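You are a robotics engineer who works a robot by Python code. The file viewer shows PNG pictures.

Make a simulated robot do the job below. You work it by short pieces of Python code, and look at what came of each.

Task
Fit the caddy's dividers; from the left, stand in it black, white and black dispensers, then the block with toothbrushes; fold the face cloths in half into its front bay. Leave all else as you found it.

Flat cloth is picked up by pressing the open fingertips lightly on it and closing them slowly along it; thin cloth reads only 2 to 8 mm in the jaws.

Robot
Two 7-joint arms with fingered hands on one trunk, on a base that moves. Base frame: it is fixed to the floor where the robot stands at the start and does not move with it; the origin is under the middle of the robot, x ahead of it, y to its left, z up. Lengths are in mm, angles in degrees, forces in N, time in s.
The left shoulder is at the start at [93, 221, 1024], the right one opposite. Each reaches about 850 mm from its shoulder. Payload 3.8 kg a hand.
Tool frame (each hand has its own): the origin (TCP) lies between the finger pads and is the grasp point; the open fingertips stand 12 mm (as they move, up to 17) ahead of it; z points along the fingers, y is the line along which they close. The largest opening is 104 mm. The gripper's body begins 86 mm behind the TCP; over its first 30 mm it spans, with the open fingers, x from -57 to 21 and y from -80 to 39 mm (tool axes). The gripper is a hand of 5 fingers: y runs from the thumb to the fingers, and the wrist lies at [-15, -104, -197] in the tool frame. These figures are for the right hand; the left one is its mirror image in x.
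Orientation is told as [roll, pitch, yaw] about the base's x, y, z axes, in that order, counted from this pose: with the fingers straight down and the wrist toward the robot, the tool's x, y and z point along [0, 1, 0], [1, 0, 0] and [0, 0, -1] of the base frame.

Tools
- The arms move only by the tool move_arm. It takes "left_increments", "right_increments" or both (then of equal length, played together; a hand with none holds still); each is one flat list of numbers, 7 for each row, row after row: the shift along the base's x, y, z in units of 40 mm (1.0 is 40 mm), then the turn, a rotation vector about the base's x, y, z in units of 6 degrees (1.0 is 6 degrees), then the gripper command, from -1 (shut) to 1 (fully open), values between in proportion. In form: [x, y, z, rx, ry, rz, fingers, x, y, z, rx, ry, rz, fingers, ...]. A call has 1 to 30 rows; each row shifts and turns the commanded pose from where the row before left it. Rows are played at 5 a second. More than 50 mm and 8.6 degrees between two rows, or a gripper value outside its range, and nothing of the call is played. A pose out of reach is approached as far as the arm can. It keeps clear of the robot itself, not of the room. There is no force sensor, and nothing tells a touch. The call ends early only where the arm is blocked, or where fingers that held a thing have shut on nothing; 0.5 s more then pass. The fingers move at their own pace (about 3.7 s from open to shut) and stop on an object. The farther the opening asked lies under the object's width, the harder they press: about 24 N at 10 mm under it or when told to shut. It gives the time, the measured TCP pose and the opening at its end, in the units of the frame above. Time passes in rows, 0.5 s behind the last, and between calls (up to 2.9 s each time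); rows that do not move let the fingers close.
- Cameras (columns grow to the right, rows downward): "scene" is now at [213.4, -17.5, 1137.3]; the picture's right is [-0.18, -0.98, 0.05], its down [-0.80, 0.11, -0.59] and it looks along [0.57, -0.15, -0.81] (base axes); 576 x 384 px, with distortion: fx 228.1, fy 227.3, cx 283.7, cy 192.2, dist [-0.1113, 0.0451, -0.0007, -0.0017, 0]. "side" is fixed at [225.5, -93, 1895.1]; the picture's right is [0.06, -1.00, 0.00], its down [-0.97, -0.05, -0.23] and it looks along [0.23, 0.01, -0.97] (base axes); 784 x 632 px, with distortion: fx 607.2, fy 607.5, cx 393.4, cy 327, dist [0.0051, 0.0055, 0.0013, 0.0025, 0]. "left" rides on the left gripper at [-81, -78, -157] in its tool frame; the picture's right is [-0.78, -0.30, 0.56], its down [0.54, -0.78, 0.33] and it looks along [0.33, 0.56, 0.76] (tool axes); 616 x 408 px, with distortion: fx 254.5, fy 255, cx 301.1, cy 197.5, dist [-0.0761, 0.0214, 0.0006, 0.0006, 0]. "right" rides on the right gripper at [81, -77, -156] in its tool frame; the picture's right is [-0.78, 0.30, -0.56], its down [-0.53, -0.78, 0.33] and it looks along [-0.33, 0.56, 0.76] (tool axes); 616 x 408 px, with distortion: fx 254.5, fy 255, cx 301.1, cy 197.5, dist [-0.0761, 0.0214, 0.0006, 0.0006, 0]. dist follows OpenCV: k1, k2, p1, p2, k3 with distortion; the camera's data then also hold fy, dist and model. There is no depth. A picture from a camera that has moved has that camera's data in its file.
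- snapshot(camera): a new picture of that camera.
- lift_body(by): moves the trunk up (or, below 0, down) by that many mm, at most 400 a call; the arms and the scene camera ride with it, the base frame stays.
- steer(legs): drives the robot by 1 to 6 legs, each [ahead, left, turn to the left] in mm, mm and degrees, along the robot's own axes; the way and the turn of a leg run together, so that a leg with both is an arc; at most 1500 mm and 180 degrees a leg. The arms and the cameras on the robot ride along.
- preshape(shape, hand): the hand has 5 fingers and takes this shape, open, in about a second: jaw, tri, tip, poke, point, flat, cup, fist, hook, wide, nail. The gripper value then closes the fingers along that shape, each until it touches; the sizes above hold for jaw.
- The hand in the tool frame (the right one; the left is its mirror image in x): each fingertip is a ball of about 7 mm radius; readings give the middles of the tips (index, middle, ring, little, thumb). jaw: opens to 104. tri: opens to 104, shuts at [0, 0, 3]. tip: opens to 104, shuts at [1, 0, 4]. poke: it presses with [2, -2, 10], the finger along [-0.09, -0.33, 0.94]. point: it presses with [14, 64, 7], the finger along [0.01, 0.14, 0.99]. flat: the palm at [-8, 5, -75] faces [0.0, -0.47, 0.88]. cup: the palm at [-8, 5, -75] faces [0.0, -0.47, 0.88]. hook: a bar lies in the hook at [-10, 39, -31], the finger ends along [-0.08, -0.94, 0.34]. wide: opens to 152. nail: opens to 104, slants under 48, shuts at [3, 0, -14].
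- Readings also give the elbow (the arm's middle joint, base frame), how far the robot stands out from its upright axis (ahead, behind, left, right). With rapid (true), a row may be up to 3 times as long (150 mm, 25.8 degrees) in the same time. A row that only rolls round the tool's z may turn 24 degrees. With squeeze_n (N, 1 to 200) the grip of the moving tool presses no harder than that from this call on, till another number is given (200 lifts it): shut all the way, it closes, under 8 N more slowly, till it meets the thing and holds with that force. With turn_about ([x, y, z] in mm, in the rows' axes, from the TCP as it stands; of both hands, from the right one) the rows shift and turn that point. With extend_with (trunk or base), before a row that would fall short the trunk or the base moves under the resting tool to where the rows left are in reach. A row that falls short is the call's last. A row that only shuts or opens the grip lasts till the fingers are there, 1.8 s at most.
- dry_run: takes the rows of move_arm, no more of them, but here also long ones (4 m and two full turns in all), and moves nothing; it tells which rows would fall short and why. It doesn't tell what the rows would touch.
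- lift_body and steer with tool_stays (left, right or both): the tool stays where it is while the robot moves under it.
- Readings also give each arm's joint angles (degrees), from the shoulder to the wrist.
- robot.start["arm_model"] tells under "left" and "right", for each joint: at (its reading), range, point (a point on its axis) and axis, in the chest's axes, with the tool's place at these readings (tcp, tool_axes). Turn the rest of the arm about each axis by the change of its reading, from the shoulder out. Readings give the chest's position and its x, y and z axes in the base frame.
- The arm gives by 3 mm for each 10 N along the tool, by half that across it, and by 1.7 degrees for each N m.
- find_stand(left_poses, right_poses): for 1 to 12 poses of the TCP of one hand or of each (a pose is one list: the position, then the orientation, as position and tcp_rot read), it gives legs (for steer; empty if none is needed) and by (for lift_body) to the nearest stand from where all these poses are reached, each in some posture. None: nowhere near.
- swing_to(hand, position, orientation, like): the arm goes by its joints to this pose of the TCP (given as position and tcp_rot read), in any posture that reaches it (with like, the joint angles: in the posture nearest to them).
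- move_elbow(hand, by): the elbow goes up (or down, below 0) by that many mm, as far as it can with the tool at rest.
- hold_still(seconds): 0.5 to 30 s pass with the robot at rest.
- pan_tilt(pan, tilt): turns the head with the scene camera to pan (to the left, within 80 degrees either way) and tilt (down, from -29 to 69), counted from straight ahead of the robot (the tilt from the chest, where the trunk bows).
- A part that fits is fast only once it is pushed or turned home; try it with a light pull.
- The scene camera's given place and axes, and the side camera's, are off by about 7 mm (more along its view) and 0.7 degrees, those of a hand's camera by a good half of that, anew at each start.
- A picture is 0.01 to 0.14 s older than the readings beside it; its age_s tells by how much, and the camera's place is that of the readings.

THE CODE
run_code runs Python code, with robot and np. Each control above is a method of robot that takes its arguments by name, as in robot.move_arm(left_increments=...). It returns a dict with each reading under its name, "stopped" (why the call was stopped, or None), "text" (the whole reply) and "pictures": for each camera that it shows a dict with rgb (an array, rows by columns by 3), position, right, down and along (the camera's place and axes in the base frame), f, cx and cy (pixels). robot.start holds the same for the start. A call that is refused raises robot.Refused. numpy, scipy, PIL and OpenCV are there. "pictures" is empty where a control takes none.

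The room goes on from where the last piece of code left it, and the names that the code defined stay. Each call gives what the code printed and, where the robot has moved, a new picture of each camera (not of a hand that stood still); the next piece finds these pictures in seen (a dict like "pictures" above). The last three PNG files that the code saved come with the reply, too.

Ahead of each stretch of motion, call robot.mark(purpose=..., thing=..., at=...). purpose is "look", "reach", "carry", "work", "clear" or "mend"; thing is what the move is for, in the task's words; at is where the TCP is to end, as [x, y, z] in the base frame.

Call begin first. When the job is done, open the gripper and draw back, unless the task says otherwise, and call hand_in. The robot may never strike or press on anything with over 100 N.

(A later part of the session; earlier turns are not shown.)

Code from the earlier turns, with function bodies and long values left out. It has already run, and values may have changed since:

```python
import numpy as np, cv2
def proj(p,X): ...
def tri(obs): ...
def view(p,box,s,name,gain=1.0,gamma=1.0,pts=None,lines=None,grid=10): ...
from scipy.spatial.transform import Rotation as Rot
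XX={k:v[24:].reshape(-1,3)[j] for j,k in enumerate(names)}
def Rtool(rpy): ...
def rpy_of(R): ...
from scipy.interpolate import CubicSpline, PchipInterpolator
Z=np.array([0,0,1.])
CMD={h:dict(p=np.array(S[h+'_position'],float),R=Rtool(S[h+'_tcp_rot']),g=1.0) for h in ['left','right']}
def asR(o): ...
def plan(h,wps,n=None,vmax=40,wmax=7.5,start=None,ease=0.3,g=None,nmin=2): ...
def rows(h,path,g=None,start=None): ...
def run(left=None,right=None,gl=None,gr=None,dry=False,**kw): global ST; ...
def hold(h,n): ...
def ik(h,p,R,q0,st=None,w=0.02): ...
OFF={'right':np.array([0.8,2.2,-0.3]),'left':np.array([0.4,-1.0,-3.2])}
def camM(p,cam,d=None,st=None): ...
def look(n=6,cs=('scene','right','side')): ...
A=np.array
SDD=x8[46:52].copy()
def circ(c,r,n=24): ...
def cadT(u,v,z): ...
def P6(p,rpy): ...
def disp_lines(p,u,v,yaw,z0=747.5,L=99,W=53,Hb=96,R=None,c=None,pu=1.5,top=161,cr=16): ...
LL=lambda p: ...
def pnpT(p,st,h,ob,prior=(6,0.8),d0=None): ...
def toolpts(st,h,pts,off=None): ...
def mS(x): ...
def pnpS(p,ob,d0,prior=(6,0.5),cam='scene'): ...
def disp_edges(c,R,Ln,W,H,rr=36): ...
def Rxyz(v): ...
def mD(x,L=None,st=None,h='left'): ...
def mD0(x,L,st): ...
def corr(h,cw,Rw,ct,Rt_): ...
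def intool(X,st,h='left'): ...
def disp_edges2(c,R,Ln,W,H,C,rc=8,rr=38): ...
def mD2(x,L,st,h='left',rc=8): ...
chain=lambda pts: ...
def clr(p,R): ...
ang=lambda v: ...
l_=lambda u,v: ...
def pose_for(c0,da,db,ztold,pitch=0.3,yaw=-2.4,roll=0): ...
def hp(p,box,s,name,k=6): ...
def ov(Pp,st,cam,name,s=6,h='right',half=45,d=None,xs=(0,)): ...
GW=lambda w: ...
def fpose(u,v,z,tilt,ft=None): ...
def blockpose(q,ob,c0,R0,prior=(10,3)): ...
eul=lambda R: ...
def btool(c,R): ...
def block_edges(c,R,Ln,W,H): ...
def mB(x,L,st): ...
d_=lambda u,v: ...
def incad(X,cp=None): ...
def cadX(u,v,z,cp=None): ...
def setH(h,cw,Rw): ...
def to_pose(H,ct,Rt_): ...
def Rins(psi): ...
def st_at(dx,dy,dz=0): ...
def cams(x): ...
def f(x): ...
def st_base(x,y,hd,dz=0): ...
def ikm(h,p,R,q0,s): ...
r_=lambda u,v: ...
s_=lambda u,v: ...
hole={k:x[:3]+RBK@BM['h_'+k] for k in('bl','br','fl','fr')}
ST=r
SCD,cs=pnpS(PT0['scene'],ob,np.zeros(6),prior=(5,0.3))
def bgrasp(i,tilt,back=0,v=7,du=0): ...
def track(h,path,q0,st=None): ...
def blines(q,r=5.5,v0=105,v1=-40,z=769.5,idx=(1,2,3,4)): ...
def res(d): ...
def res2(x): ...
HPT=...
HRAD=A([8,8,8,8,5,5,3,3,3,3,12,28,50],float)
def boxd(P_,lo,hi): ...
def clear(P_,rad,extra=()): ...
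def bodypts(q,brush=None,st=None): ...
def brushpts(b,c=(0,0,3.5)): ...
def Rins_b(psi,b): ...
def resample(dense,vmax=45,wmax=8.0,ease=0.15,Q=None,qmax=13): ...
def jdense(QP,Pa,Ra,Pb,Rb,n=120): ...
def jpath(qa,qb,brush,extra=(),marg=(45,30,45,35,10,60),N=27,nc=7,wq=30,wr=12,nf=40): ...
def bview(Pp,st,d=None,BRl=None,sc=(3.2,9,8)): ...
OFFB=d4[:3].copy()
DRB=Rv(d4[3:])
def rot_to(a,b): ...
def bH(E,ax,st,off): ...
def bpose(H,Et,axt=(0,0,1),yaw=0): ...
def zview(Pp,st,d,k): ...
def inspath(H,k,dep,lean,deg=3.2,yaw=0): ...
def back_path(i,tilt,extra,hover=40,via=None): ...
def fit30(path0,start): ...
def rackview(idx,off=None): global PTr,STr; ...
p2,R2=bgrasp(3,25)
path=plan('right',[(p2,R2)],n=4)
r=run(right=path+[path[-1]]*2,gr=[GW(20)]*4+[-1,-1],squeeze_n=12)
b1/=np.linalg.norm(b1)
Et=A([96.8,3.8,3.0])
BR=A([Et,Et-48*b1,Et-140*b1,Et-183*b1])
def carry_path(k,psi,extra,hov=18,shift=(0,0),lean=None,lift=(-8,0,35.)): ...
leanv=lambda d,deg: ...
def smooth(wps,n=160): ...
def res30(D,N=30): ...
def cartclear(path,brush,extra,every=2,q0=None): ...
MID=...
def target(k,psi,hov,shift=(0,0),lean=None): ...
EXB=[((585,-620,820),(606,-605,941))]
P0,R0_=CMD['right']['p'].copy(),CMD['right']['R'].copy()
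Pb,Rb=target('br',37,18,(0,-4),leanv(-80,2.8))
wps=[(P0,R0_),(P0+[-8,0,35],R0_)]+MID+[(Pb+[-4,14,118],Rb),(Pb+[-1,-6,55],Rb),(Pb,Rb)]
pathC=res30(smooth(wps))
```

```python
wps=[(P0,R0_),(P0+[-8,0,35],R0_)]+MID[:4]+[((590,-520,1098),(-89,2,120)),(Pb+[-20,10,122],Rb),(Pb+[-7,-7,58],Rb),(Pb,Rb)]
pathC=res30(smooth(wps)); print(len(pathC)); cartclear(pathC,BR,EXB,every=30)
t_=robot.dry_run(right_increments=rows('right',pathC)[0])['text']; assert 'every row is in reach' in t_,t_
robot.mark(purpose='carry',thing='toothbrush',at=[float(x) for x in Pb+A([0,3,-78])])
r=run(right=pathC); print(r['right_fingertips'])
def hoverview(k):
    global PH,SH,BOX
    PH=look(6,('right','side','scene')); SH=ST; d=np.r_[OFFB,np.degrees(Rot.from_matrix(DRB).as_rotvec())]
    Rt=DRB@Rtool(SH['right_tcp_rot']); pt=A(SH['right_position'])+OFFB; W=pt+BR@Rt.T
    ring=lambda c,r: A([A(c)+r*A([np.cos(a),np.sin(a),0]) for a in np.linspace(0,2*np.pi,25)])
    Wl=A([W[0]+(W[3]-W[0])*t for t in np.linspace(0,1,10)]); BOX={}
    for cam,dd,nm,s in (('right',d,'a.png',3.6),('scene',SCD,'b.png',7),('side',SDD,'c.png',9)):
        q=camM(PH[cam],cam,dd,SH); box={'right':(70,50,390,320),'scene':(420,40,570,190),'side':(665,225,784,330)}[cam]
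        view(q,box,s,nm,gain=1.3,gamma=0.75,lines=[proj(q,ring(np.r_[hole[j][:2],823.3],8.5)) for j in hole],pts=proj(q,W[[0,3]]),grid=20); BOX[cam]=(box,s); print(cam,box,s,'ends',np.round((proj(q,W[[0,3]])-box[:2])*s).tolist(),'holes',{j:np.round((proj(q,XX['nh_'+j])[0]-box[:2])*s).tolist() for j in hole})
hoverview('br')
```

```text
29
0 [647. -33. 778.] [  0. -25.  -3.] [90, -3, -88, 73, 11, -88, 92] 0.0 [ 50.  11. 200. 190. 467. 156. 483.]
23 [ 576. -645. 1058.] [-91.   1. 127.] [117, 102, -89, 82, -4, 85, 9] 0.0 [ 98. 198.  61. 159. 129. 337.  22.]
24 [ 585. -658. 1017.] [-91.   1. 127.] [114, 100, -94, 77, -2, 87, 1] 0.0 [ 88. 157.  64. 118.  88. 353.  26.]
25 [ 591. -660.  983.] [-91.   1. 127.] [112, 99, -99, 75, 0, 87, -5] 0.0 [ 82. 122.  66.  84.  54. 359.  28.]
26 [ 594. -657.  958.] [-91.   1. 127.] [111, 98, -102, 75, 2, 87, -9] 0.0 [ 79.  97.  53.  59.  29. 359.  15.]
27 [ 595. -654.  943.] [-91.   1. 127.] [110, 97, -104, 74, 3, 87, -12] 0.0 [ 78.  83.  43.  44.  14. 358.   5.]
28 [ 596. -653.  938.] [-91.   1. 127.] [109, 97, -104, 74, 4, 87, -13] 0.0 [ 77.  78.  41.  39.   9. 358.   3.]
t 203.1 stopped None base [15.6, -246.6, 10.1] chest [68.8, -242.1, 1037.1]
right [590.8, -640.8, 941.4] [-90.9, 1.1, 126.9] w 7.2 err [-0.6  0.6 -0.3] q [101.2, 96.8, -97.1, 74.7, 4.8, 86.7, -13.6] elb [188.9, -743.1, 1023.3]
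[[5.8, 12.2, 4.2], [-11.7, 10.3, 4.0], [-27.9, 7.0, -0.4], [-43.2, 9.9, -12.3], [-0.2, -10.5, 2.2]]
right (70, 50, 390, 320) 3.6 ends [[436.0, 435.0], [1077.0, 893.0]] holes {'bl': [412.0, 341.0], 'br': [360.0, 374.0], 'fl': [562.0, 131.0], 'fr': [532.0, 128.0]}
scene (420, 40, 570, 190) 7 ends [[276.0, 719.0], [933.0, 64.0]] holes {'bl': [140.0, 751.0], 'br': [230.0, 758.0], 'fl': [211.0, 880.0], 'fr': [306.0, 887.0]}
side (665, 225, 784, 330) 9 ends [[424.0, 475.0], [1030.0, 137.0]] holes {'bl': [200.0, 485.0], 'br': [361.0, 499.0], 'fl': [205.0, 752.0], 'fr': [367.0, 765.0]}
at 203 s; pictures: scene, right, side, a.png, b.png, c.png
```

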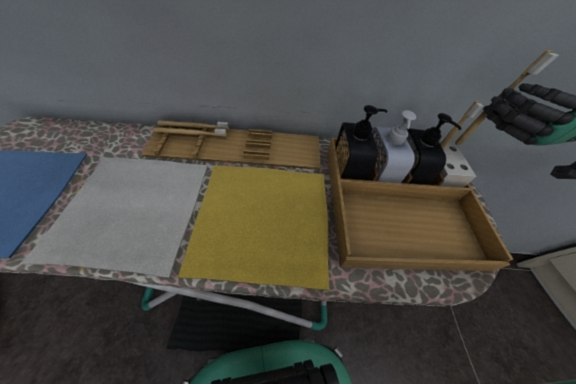

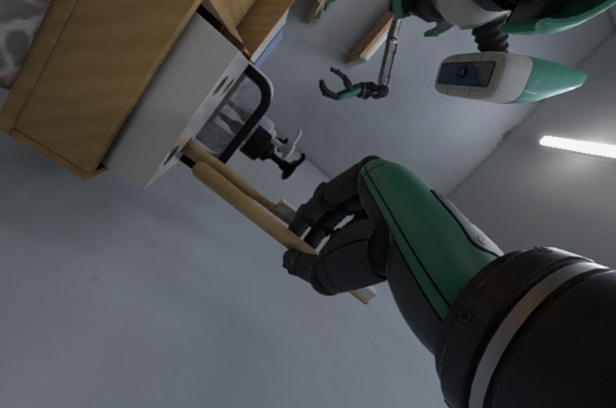

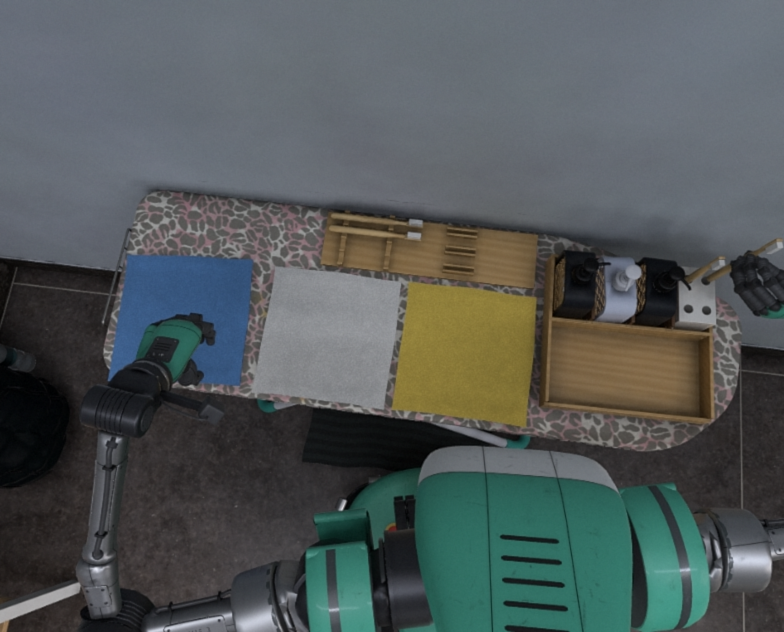

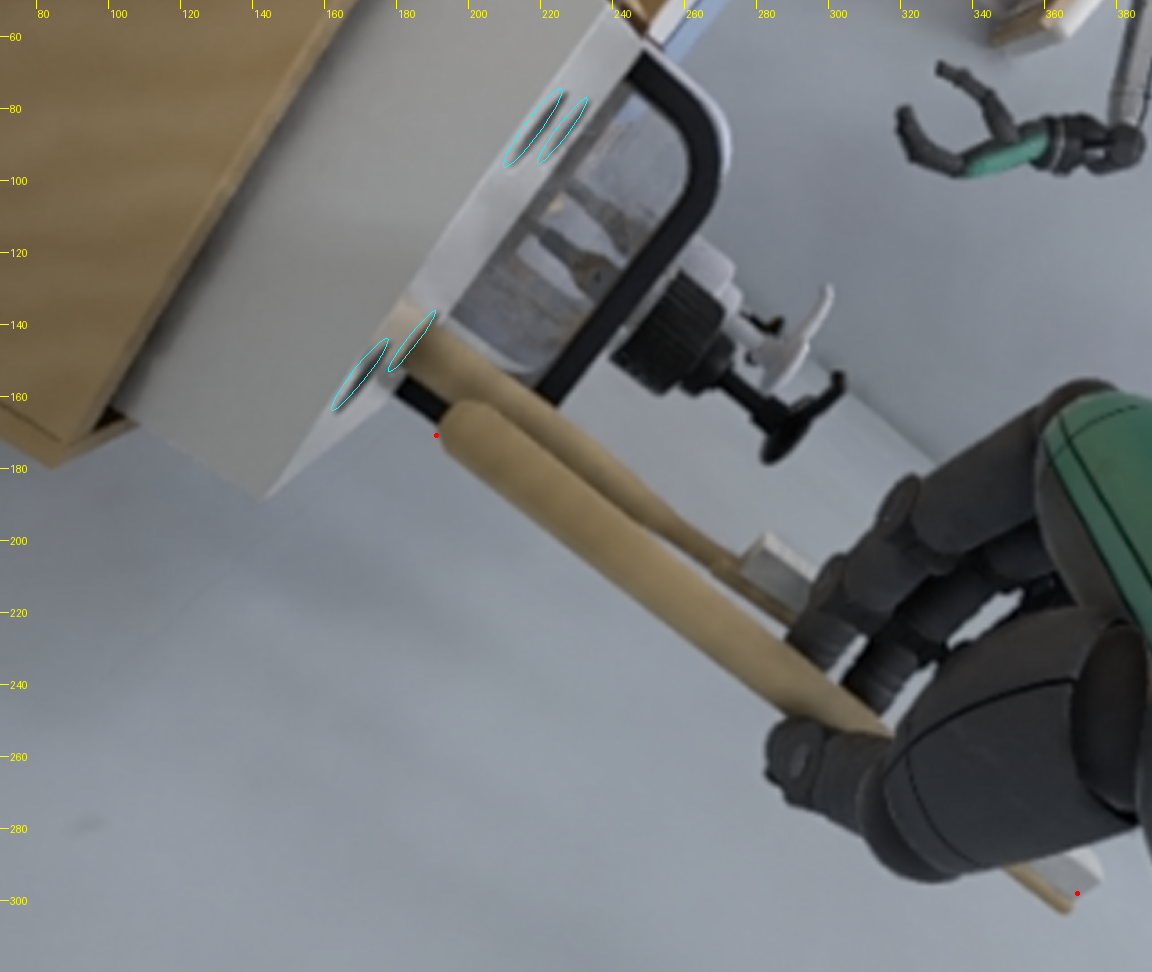

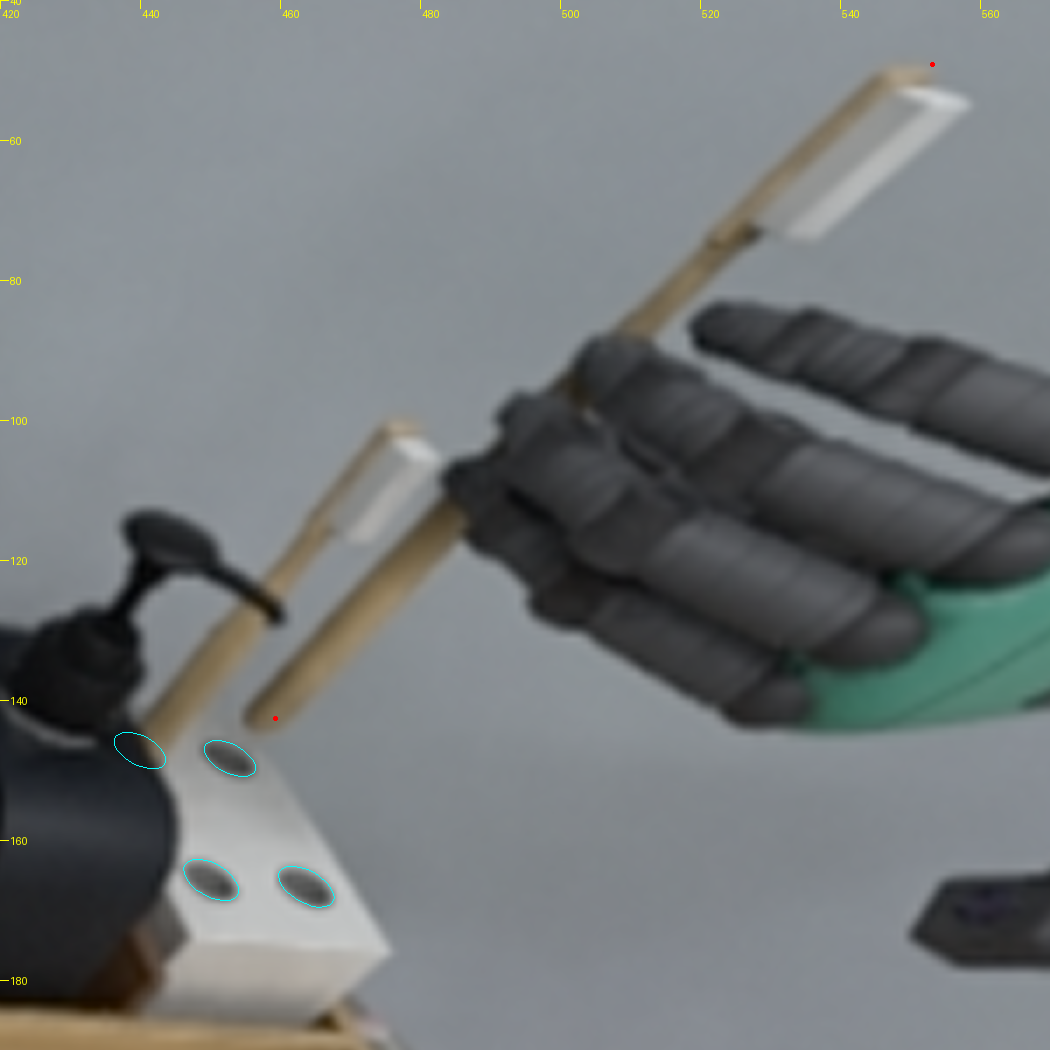

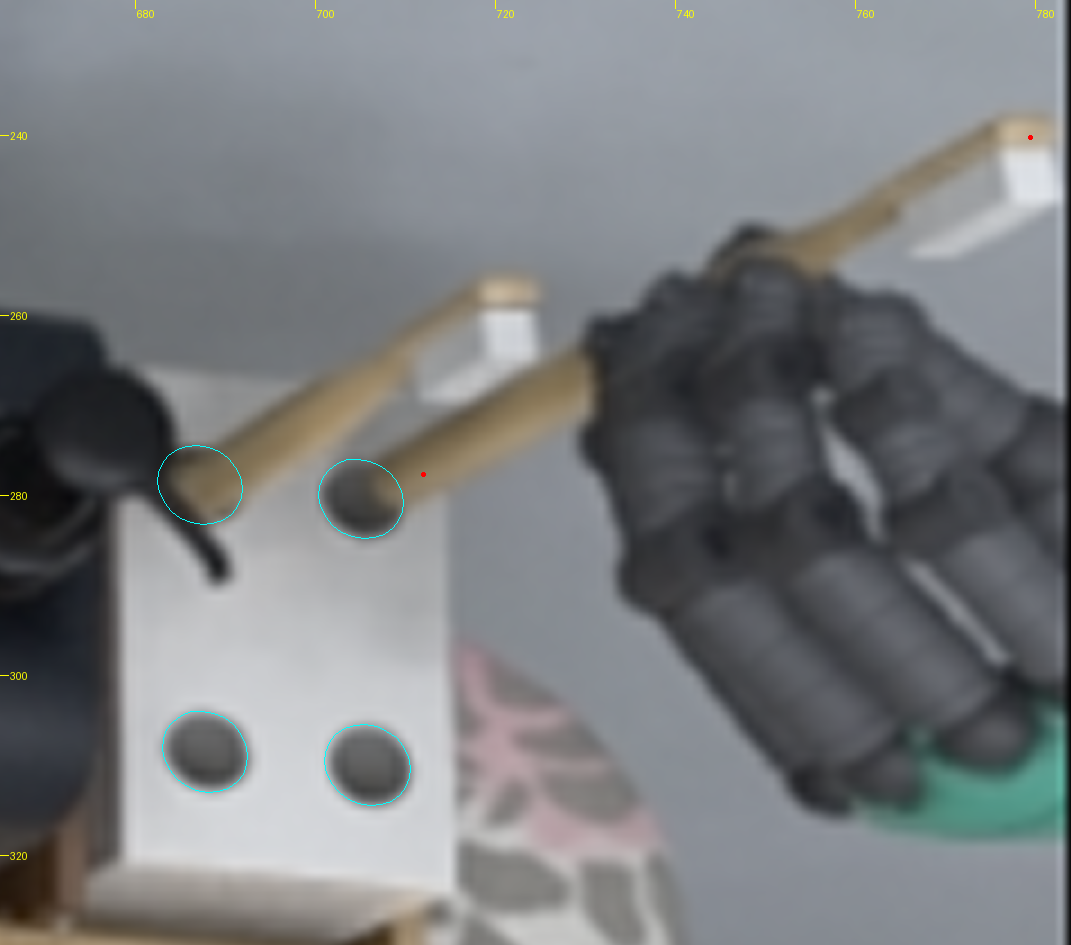

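```python
def bmeas(e,h,obr=None):
    d=np.r_[OFFB,np.degrees(Rot.from_matrix(DRB).as_rotvec())]
    P_=lambda cam,u:(BOX[cam][0][0]+u[0]/BOX[cam][1],BOX[cam][0][1]+u[1]/BOX[cam][1])
    if obr: d,_=pnpT(PH['right'],SH,'right',{k:P_('right',u) for k,u in obr.items()},d0=d,prior=(2.5,0.4))
    Q={c:camM(PH[c],c,dd,SH) for c,dd in (('right',d),('scene',SCD),('side',SDD))}
    E,er=tri([(Q[c],P_(c,u)) for c,u in e.items()]); print('end',E,er)
    Hd,er=tri([(Q[c],P_(c,u)) for c,u in h.items()]); print('head',Hd,er,np.linalg.norm(Hd-E))
    ax=(Hd-E)/np.linalg.norm(Hd-E); print('lean',np.degrees(ax[:2]))
    return bH(E,ax,SH,d[:3])
HB=bmeas(dict(right=(451,418),scene=(263,719),side=(400,492)),dict(right=(1073,900),scene=(905,77),side=(1025,130)),dict(nh_fr=(535,128),nh_fl=(565,131),nh_br=(362,376),nB_br=(266,497)))
```

```text
d [4.95, -13.0, -4.0, 0.1, -0.25, 0.06] {'nh_fr': [0.1, 0.1], 'nh_fl': [-0.1, 0.1], 'nh_br': [0.8, -0.7], 'nB_br': [-0.8, 0.3]}
end [ 596.2 -643.   840.9] [array([ 0.7, -0.3]), array([0.3, 0.6]), array([-0.1, -0.9])]
head [ 602.2 -657.7 1021.7] [array([-1.7, -1.4]), array([ 1.6, -0.6]), array([ 0.5, -0.2])] 181.48079047398684
lean [ 1.9 -4.6]
at 203 s; pictures: none, as the robot has not moved
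```

```python
def inspath2(H,k,dep,ldir,deg):
    hb=np.r_[hole[k][:2],823.3]; a=leanv(ldir,deg); mid=hb+[0,0,-22]
    at=lambda z: mid+a*(z+22)/a[2]
    return [bpose(H,at(5),a),bpose(H,at(-10),a),bpose(H,at(-dep),a)]
w=inspath2(HB,'br',61,-75,2.5)
path=plan('right',w[:1],n=2,ease=0)+plan('right',w[1:],n=6,start=dict(p=w[0][0],R=w[0][1]))
print([np.round(p[0],1).tolist() for p in path])
r=run(right=path); print(r['right_fingertips'])
PT6=look(4,('right','scene')); qs=camM(PT6['scene'],'scene',SCD); view(qs,(400,50,540,190),7,'b.png',gain=1.3,gamma=0.75,grid=20)
```

```text
[[591.5, -640.5, 935.4], [591.6, -639.5, 929.1], [591.5, -639.3, 924.8], [591.4, -638.8, 911.7], [591.2, -638.1, 896.1], [591.0, -637.5, 880.5], [590.9, -636.9, 867.4], [590.9, -636.7, 863.1]]
t 205.1 stopped None base [15.6, -246.6, 10.1] chest [68.7, -242.1, 1037.1]
right [590.8, -636.6, 863.2] [-90.6, 3.7, 127.0] w 7.0 err [-0.1  0.1  0.1] q [93.9, 92.1, -103.4, 70.8, 9.2, 87.0, -27.9] elb [210.0, -739.1, 1014.9]
[[5.8, 12.2, 4.2], [-11.7, 10.3, 4.0], [-27.9, 7.0, -0.4], [-43.2, 9.9, -12.3], [-0.2, -10.5, 2.2]]
at 205 s; pictures: scene, right, side, b.png
```

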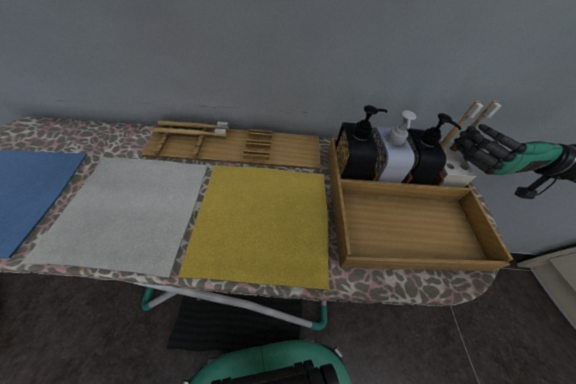

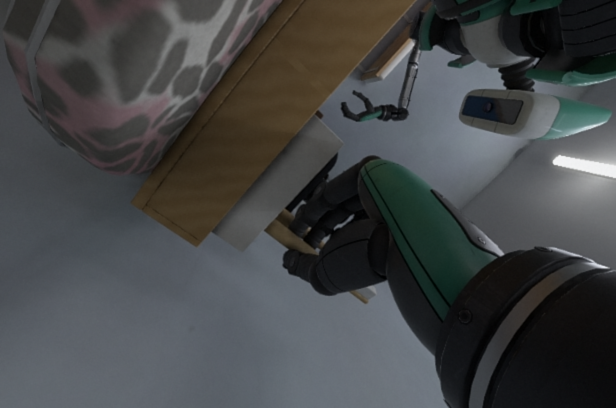

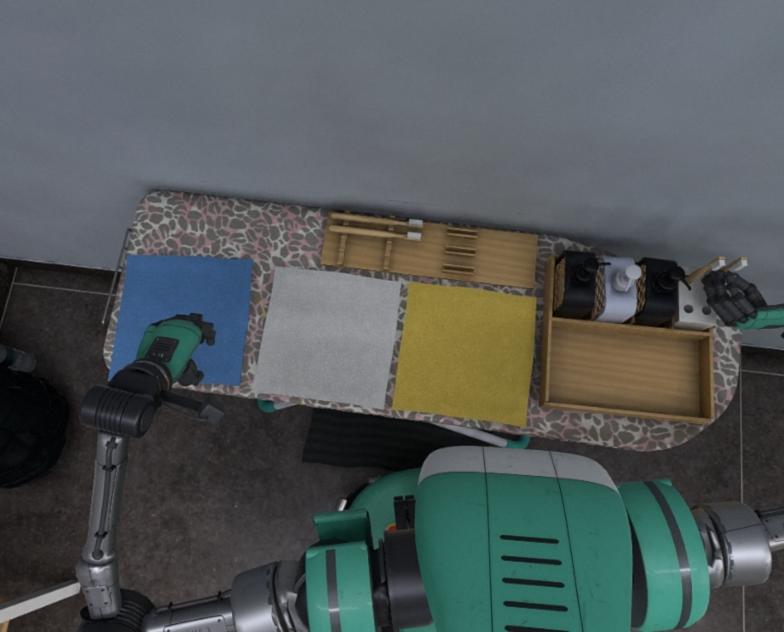

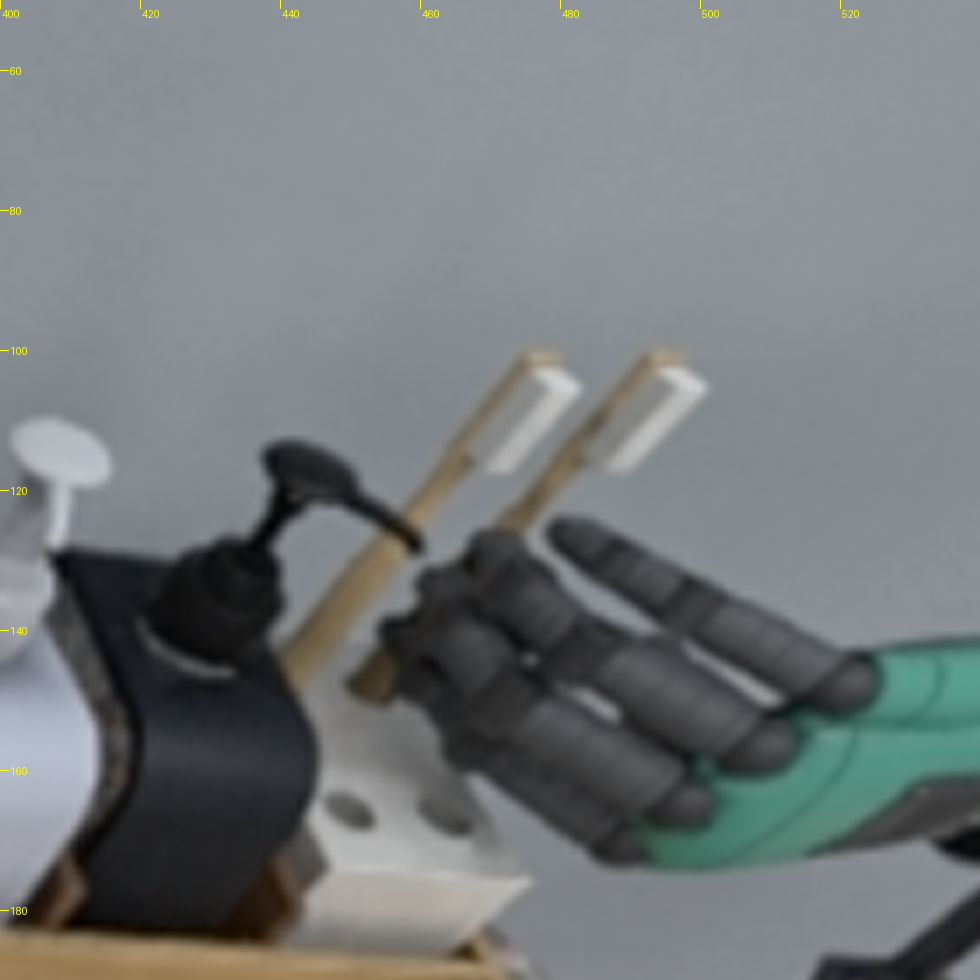

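```python
def ret_paths(i,tilt,extra,up=((-16,-2,70),(-8,38,165))):
    Pc,Rc=CMD['right']['p'].copy(),CMD['right']['R'].copy()
    Pr=Pc-Rc[:,2]*30+A([0,0,14.])
    p1=hold('right',1)+plan('right',[(Pc-Rc[:,2]*16+A([0,0,3.]),None),(Pr,None)],n=3,ease=0.1)
    Pb,Rb=bgrasp(i,tilt,back=40)
    wps=[(Pr,Rc),(Pr+up[0],Rc),(Pr+up[1],Rc),((585,-490,1082),(-88,-2,119))]+MID[3::-1]+[(Pb,Rb)]
    p2=res30(smooth(wps)); print(len(p2)); cartclear(p1+p2,None,extra,every=2)
    t_=robot.dry_run(right_increments=rows('right',[p1[-1]]+p2[:29])[0])['text']; print(t_[:200])
    return p1,p2,Pr
EXB=[((585,-620,820),(606,-605,941)),((585,-657,820),(606,-638,941))]
p1,p2,Pr=ret_paths(2,25,EXB)
```

```text
30
0 [ 595. -648.  860.] [-91.   4. 127.] [94, 92, -103, 71, 9, 87, -28] 0.0 [ 78.   4.  34.  36.   6. 352.   1. -11.]
2 [ 578. -661.  865.] [-91.   4. 127.] [94, 95, -103, 72, 8, 89, -27] 0.0 [ 95.  10.  47.  42.  16. 348.  22.  -9.]
4 [ 570. -667.  877.] [-91.   4. 127.] [95, 97, -102, 73, 7, 89, -26] 0.0 [102.  22.  53.  54.  31. 347.  32.  -0.]
6 [ 560. -668.  908.] [-91.   4. 127.] [96, 101, -98, 77, 5, 89, -21] 0.0 [112.  53.  54.  85.  62. 341.  37.   9.]
8 [ 556. -664.  972.] [-91.   4. 127.] [99, 105, -89, 82, 2, 88, -10] 0.0 [116. 117.  66. 149. 123. 336.  45.  29.]
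10 [ 565. -620. 1045.] [-90.   4. 127.] [101, 106, -79, 90, -1, 80, 3] 0.0 [110. 189.  99. 173. 159. 310.  96.  90.]
12 [ 582. -538. 1073.] [-89.   0. 122.] [102, 106, -75, 106, -3, 59, 13] 0.0 [100. 217. 102. 172. 148. 262. 101.  87.]
14 [ 603. -452. 1079.] [-87.  -6. 117.] [101, 101, -72, 117, -4, 38, 21] 0.0 [ 85. 220.  51. 175. 148. 237.  84.  94.]
16 [ 621. -365. 1080.] [-84. -18. 112.] [100, 90, -72, 123, -5, 15, 31] 0.0 [ 74. 217.  48. 172. 181. 211. 136. 150.]
18 [ 622. -283. 1055.] [-75. -29. 103.] [116, 78, -91, 129, -4, -10, 41] 0.0 [ 78. 206.  53. 161. 235. 160. 183. 207.]
20 [ 622. -217. 1018.] [-61. -37.  89.] [112, 63, -91, 130, 0, -32, 48] 0.0 [ 78. 197.  71. 155. 273. 142. 244. 272.]
22 [ 622. -166.  981.] [-44. -41.  71.] [109, 49, -90, 126, 5, -50, 56] 0.0 [ 71. 196.  82. 184. 321. 133. 304. 333.]
24 [ 622. -123.  944.] [-27. -40.  51.] [105, 36, -89, 119, 10, -63, 64] 0.0 [ 67. 173. 104. 187. 368. 128. 359. 390.]
26 [623. -88. 905.] [-13. -35.  33.] [102, 24, -87, 109, 14, -74, 71] 0.0 [ 66. 136. 138. 198. 415. 130. 411. 442.]
28 [631. -58. 860.] [ -5. -29.  16.] [97, 12, -86, 96, 15, -83, 80] 0.0 [ 63.  92. 184. 209. 459. 138. 466. 498.]
29 [640. -48. 841.] [ -2. -28.   9.] [96, 7, -86, 88, 14, -85, 83] 0.0 [ 57.  74. 203. 217. 476. 147. 486. 519.]
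30 [648. -41. 828.] [ -1. -27.   4.] [94, 3, -86, 82, 14, -87, 86] 0.0 [ 49.  61. 218. 226. 489. 156. 501. 534.]
31 [654. -36. 818.] [ -0. -26.  -0.] [94, 0, -86, 77, 14, -88, 88] 0.0 [ 43.  51. 229. 232. 498. 162. 510. 543.]
32 [657. -34. 812.] [  0. -25.  -2.] [93, -2, -86, 74, 13, -88, 89] 0.0 [ 40.  45. 232. 232. 503. 166. 513. 546.]
33 [658. -33. 810.] [  0. -25.  -3.] [93, -3, -86, 72, 13, -88, 89] 0.0 [ 39.  43. 233. 233. 503. 168. 513. 546.]
every row is in reach
right fingertips at the last pose, as now bent (base frame): [[664.0, -25.0, 822.0], [661.0, -43.0, 821.0], [656.0, -59.0, 823.0], [652.0, -74.0, 835.0], [642.0, -30.0, 813.0]]
at 205 s; pictures: scene, side
```

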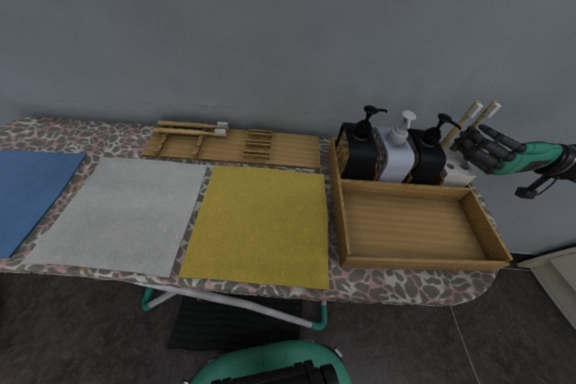

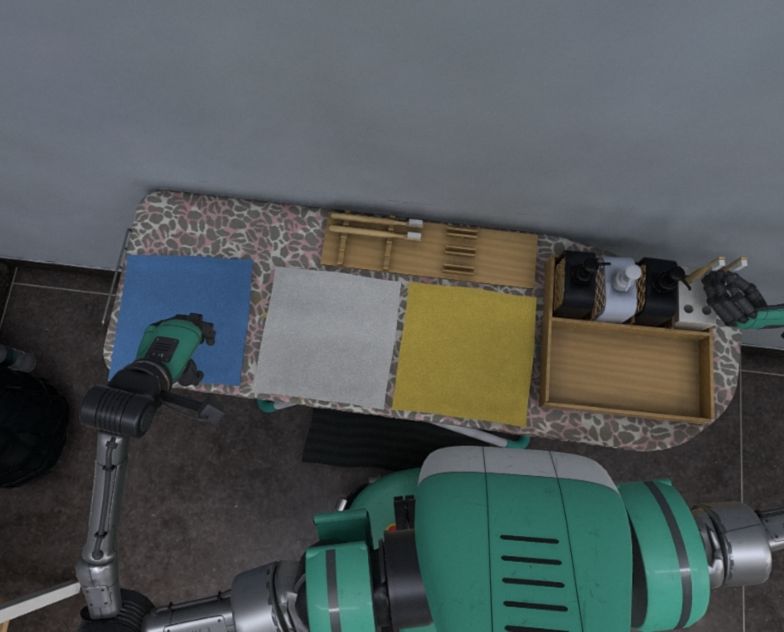

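```python
robot.mark(purpose='clear',thing='toothbrush',at=[float(x) for x in Pr])
r=run(right=p1,gr=GW(20)); assert not r['stopped']
robot.mark(purpose='reach',thing='toothbrush',at=[float(x) for x in bgrasp(2,25)[0]])
r=run(right=p2); rackview((1,2))
```

```text
t 207.2 stopped None base [15.6, -246.6, 10.1] chest [68.6, -242.1, 1037.1]
right [567.3, -654.6, 877.0] [-90.5, 3.7, 126.9] w 19.6 err [0.4 0.2 0.2] q [93.8, 96.7, -101.8, 72.8, 7.7, 89.3, -26.4] elb [188.1, -742.8, 1021.1]
t 213.7 stopped None base [15.6, -246.6, 10.1] chest [68.7, -241.8, 1037.0]
right [652.1, -30.3, 818.3] [0.4, -25.3, -3.2] w 19.6 err [ 0.1  0.2 -0.2] q [97.3, -2.9, -91.1, 72.5, 18.5, -87.1, 92.7] elb [417.9, -360.8, 977.0]
at 214 s; pictures: scene, right, side, a.png
```

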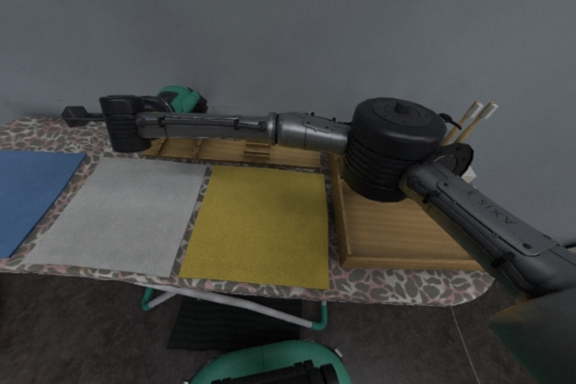

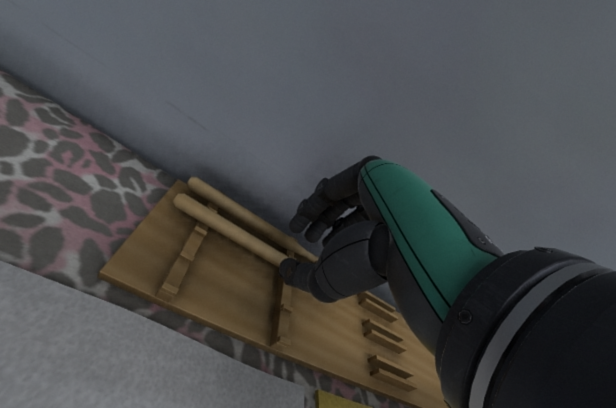

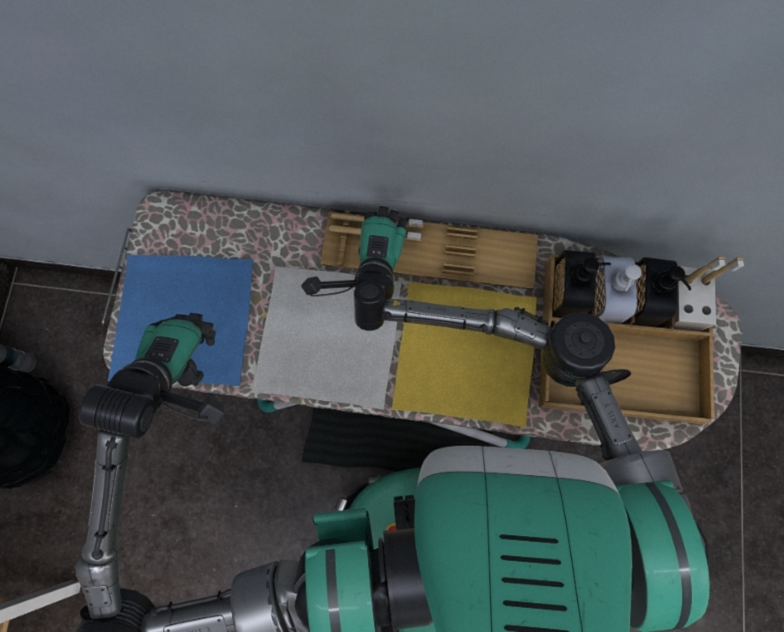

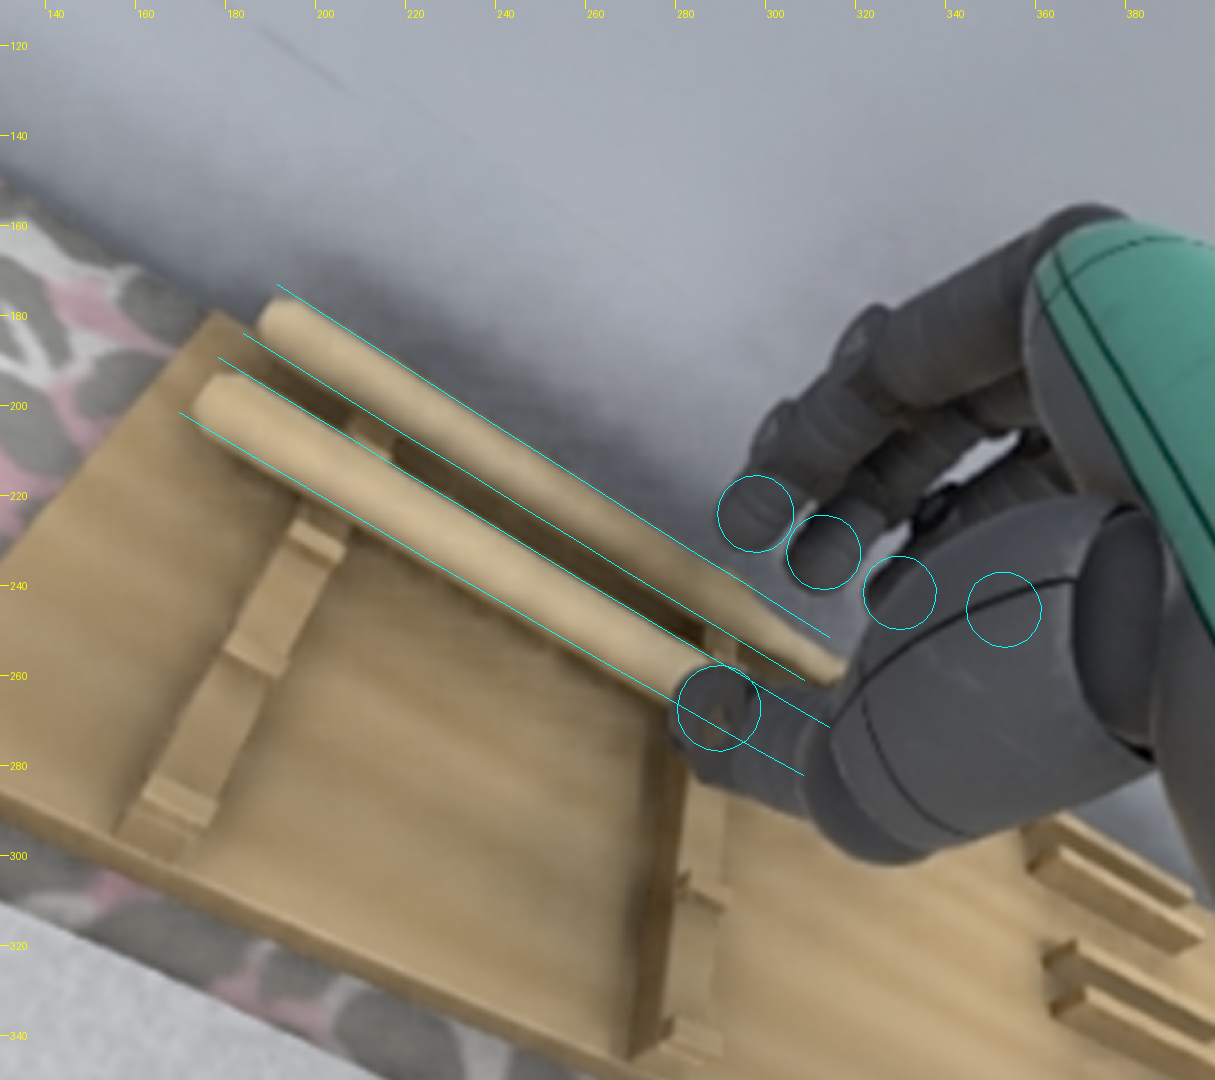

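```python
r_=robot.snapshot(camera='right'); print(r_['text'])
print('CMD',CMD['right']['p'],rpy_of(CMD['right']['R']),CMD['right']['g'],'hover',bgrasp(2,25,back=40)[0])
print(r_['pictures']['right']['position'],PTr['right']['position'])
```

```text
taken
CMD [652.  -30.5 818.5] [  0.3 -25.3  -3. ] -0.736842105263158 hover [652.  -30.5 818.5]
[520.8  56.9 926.2] [520.8  56.9 926.2]
at 214 s; pictures: none, as the robot has not moved
```

```python
p2_,R2_=bgrasp(2,25)
path=plan('right',[(p2_,R2_)],n=4)
r=run(right=path+[path[-1]]*2,gr=[GW(20)]*4+[-1,-1],squeeze_n=12)
print(r['right_fingertips']); rackview((1,2))
# next: front left hole
OFFB=A([4.7,-12.3,-3.8])
P0,R0_=CMD['right']['p'].copy(),CMD['right']['R'].copy()
Pb,Rb=target('fl',35,18,(0,-3),leanv(-110,1.5))
wps=[(P0,R0_),(P0+[-12,0,35],R0_),((630,-78,900),MID[0][1])]+MID[1:3]+[((605,-356,1086),MID[3][1]),((562,-500,1092),(-89,2,119)),(Pb+[2,12,112],Rb),(Pb+[-2,-5,52],Rb),(Pb,Rb)]
pathC=res30(smooth(wps)); print(len(pathC)); cartclear(pathC,BR,EXB,every=3)
print(robot.dry_run(right_increments=rows('right',pathC[:30])[0])['text'][:300])
```

```text
t 216.0 stopped None base [15.6, -246.6, 10.1] chest [68.5, -241.9, 1037.0]
right [669.5, -31.4, 782.3] [0.3, -25.4, -3.1] w 6.8 err [0.7 0.1 0. ] q [94.0, -4.1, -92.6, 66.5, 15.8, -81.9, 93.6] elb [413.0, -355.0, 960.1]
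[[6.4, 12.8, 4.5], [-9.8, 11.7, 4.9], [-26.7, 8.0, 0.7], [-43.1, 9.1, -11.9], [0.9, -10.8, 2.9]]
29
0 [674. -34. 777.] [  0. -25.  -3.] [94, -4, -92, 67, 16, -82, 93] 0.0 [ 23.  10. 202. 190. 468. 183. 484. 517.]
3 [654. -39. 835.] [ -1. -26.   1.] [99, 1, -90, 79, 19, -87, 89] 0.0 [ 43.  68. 194. 186. 461. 162. 475. 508.]
6 [638. -76. 884.] [ -8. -32.  25.] [104, 19, -91, 102, 18, -76, 78] 0.0 [ 52. 114. 155. 177. 434. 145. 432. 464.]
9 [ 624. -125.  944.] [-27. -40.  52.] [110, 36, -94, 119, 11, -62, 68] 0.0 [ 48. 154. 102. 187. 366. 130. 357. 387.]
12 [ 622. -191. 1000.] [-53. -39.  80.] [116, 56, -96, 128, 1, -41, 56] 0.0 [ 45. 185.  81. 166. 297. 137. 274. 302.]
15 [ 619. -285. 1054.] [-75. -29. 103.] [120, 78, -96, 130, -9, -10, 46] 0.0 [ 53. 206.  54. 161. 234. 159. 182. 206.]
18 [ 600. -411. 1083.] [-87. -11. 115.] [118, 98, -88, 123, -9, 28, 30] 0.0 [ 84. 221.  56. 176. 160. 226. 110. 129.]
21 [ 559. -538. 1084.] [-90.   3. 121.] [121, 110, -86, 111, -12, 59, 20] 0.0 [123. 230.  55. 185. 164. 240.  78. 106.]
23 [ 539. -609. 1041.] [-91.   3. 125.] [121, 113, -93, 99, -7, 76, 8] 0.0 [137. 183.  24. 142. 112. 283.  35.  45.]
24 [ 537. -619. 1005.] [-91.   3. 125.] [120, 114, -98, 98, -7, 78, 2] 0.0 [139. 147.  28. 106.  76. 289.  37.  42.]
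25 [ 537. -620.  975.] [-91.   3. 125.] [120, 114, -103, 97, -6, 78, -2] 0.0 [139. 118.  29.  77.  47. 289.  37.  41.]
26 [ 538. -619.  955.] [-91.   3. 125.] [119, 113, -106, 97, -6, 77, -6] 0.0 [138.  97.  23.  56.  26. 289.  34.  31.]
27 [ 538. -616.  942.] [-91.   3. 125.] [119, 113, -108, 97, -5, 77, -8] 0.0 [138.  84.  11.  43.  13. 288.  30.  28.]
28 [ 539. -615.  938.] [-91.   3. 125.] [119, 113, -108, 97, -5, 77, -9] 0.0 [137.  80.   7.  39.   9. 287.  29.  28.]
every row is in reach
right fingertips at the last pose, as now bent (base frame): [[532.0, -590.0, 935.0], [530.0, -590.0, 952.0], [529.0, -595.0, 968.0], [517.0, -601.0, 984.0], [542.0, -609.0, 941.0]]
at 216 s; pictures: scene, right, side, a.png
```

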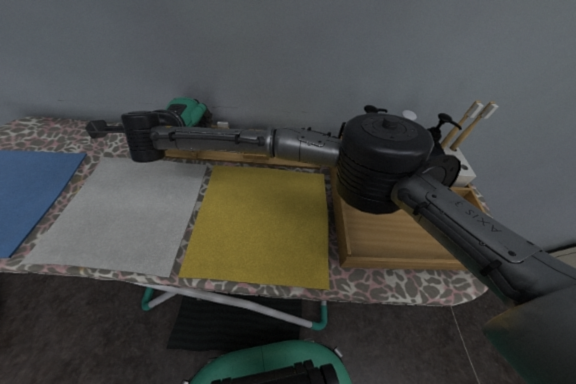

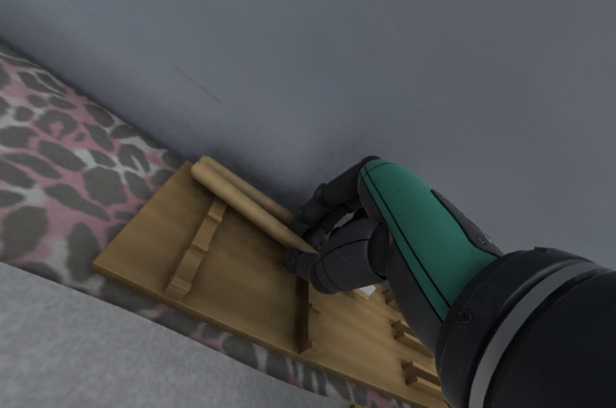

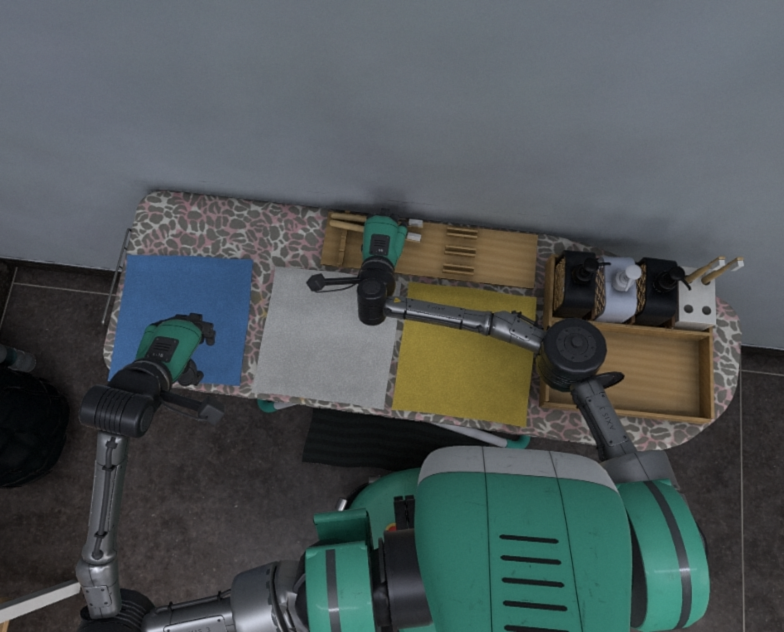

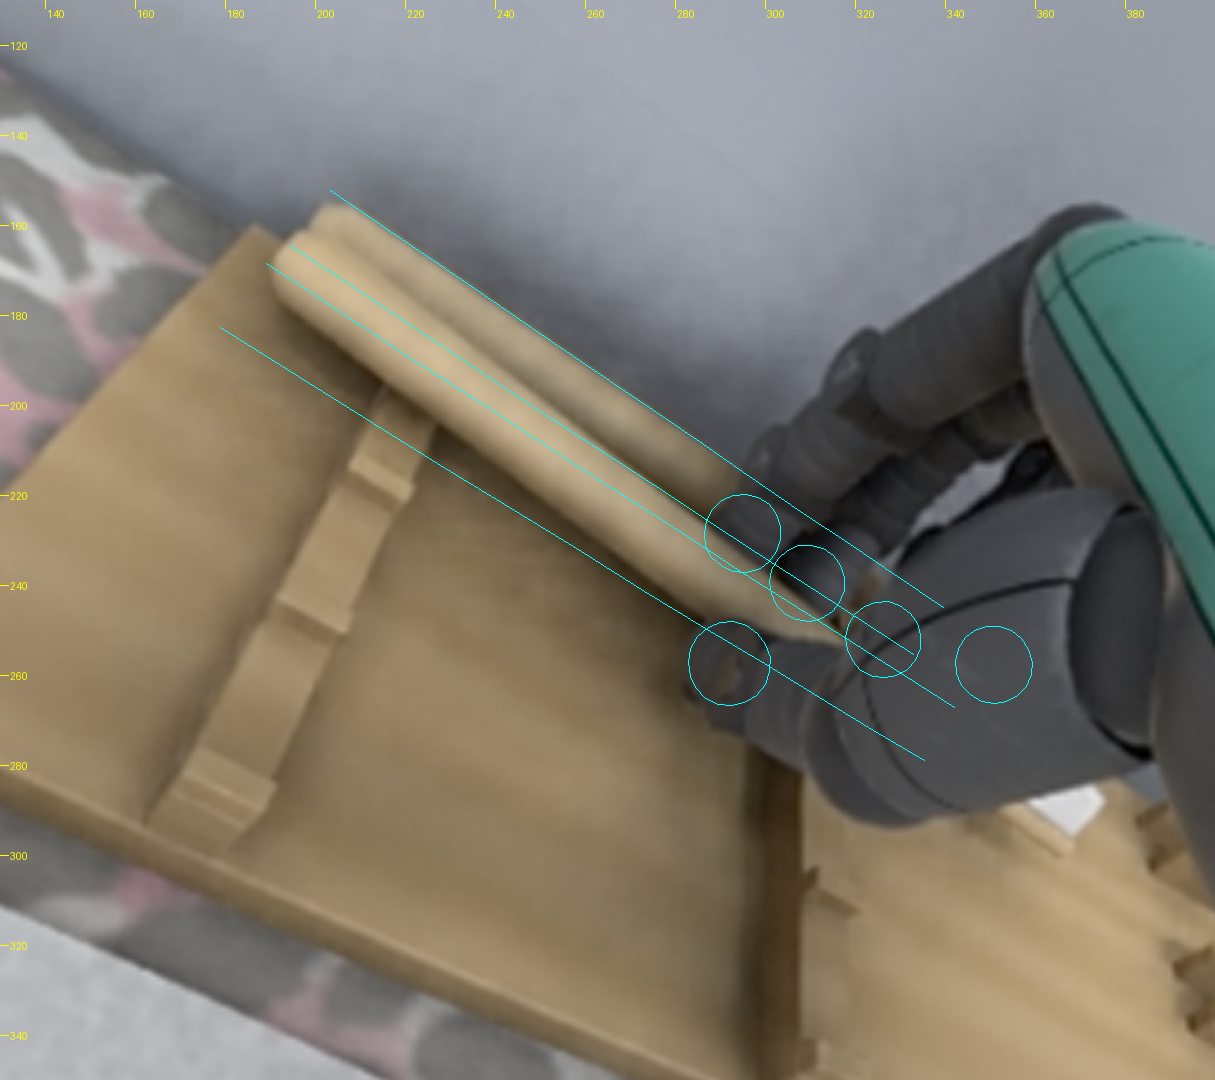

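```python
robot.mark(purpose='carry',thing='toothbrush',at=[float(x) for x in Pb+A([0,3,-78])])
r=run(right=pathC); print(r['right_fingertips'])
def hoverview(k,boxes=None):
    global PH,SH,BOX
    PH=look(6,('right','side','scene')); SH=ST; d=np.r_[OFFB,np.degrees(Rot.from_matrix(DRB).as_rotvec())]
    Rt=DRB@Rtool(SH['right_tcp_rot']); pt=A(SH['right_position'])+OFFB; W=pt+BR@Rt.T
    ring=lambda c,r: A([A(c)+r*A([np.cos(a),np.sin(a),0]) for a in np.linspace(0,2*np.pi,25)]); BOX={}
    for cam,dd,nm,s in (('right',d,'a.png',3.6),('scene',SCD,'b.png',7),('side',SDD,'c.png',9)):
        q=camM(PH[cam],cam,dd,SH); box={'right':(70,100,390,320),'scene':(435,50,576,195),'side':(665,240,784,335)}[cam]
        view(q,box,s,nm,gain=1.3,gamma=0.75,lines=[proj(q,ring(np.r_[hole[j][:2],823.3],8.5)) for j in hole],pts=proj(q,W[[0,3]]),grid=20); BOX[cam]=(box,s); print(cam,box,s,'ends',np.round((proj(q,W[[0,3]])-box[:2])*s).tolist(),'holes',{j:np.round((proj(q,XX['nh_'+j])[0]-box[:2])*s).tolist() for j in hole})
hoverview('fl')
```

```text
t 222.1 stopped None base [15.6, -246.6, 10.1] chest [68.4, -242.1, 1037.3]
right [533.8, -603.2, 942.4] [-91.0, 2.4, 124.9] w 6.6 err [-0.1 -0.1  0.5] q [107.5, 111.7, -101.2, 96.9, 0.3, 76.8, -13.3] elb [113.2, -744.9, 1018.9]
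[[6.5, 12.4, 3.5], [-11.1, 11.0, 4.0], [-28.4, 6.8, 0.2], [-43.1, 9.1, -11.9], [-0.9, -11.4, 3.3]]
right (70, 100, 390, 320) 3.6 ends [[437.0, 257.0], [1078.0, 715.0]] holes {'bl': [216.0, 399.0], 'br': [119.0, 482.0], 'fl': [358.0, 191.0], 'fr': [276.0, 242.0]}
scene (435, 50, 576, 195) 7 ends [[154.0, 768.0], [866.0, 107.0]] holes {'bl': [35.0, 681.0], 'br': [125.0, 689.0], 'fl': [106.0, 810.0], 'fr': [201.0, 817.0]}
side (665, 240, 784, 335) 9 ends [[263.0, 594.0], [828.0, 317.0]] holes {'bl': [200.0, 350.0], 'br': [361.0, 364.0], 'fl': [205.0, 617.0], 'fr': [367.0, 630.0]}
at 222 s; pictures: scene, right, side, a.png, b.png, c.png
```

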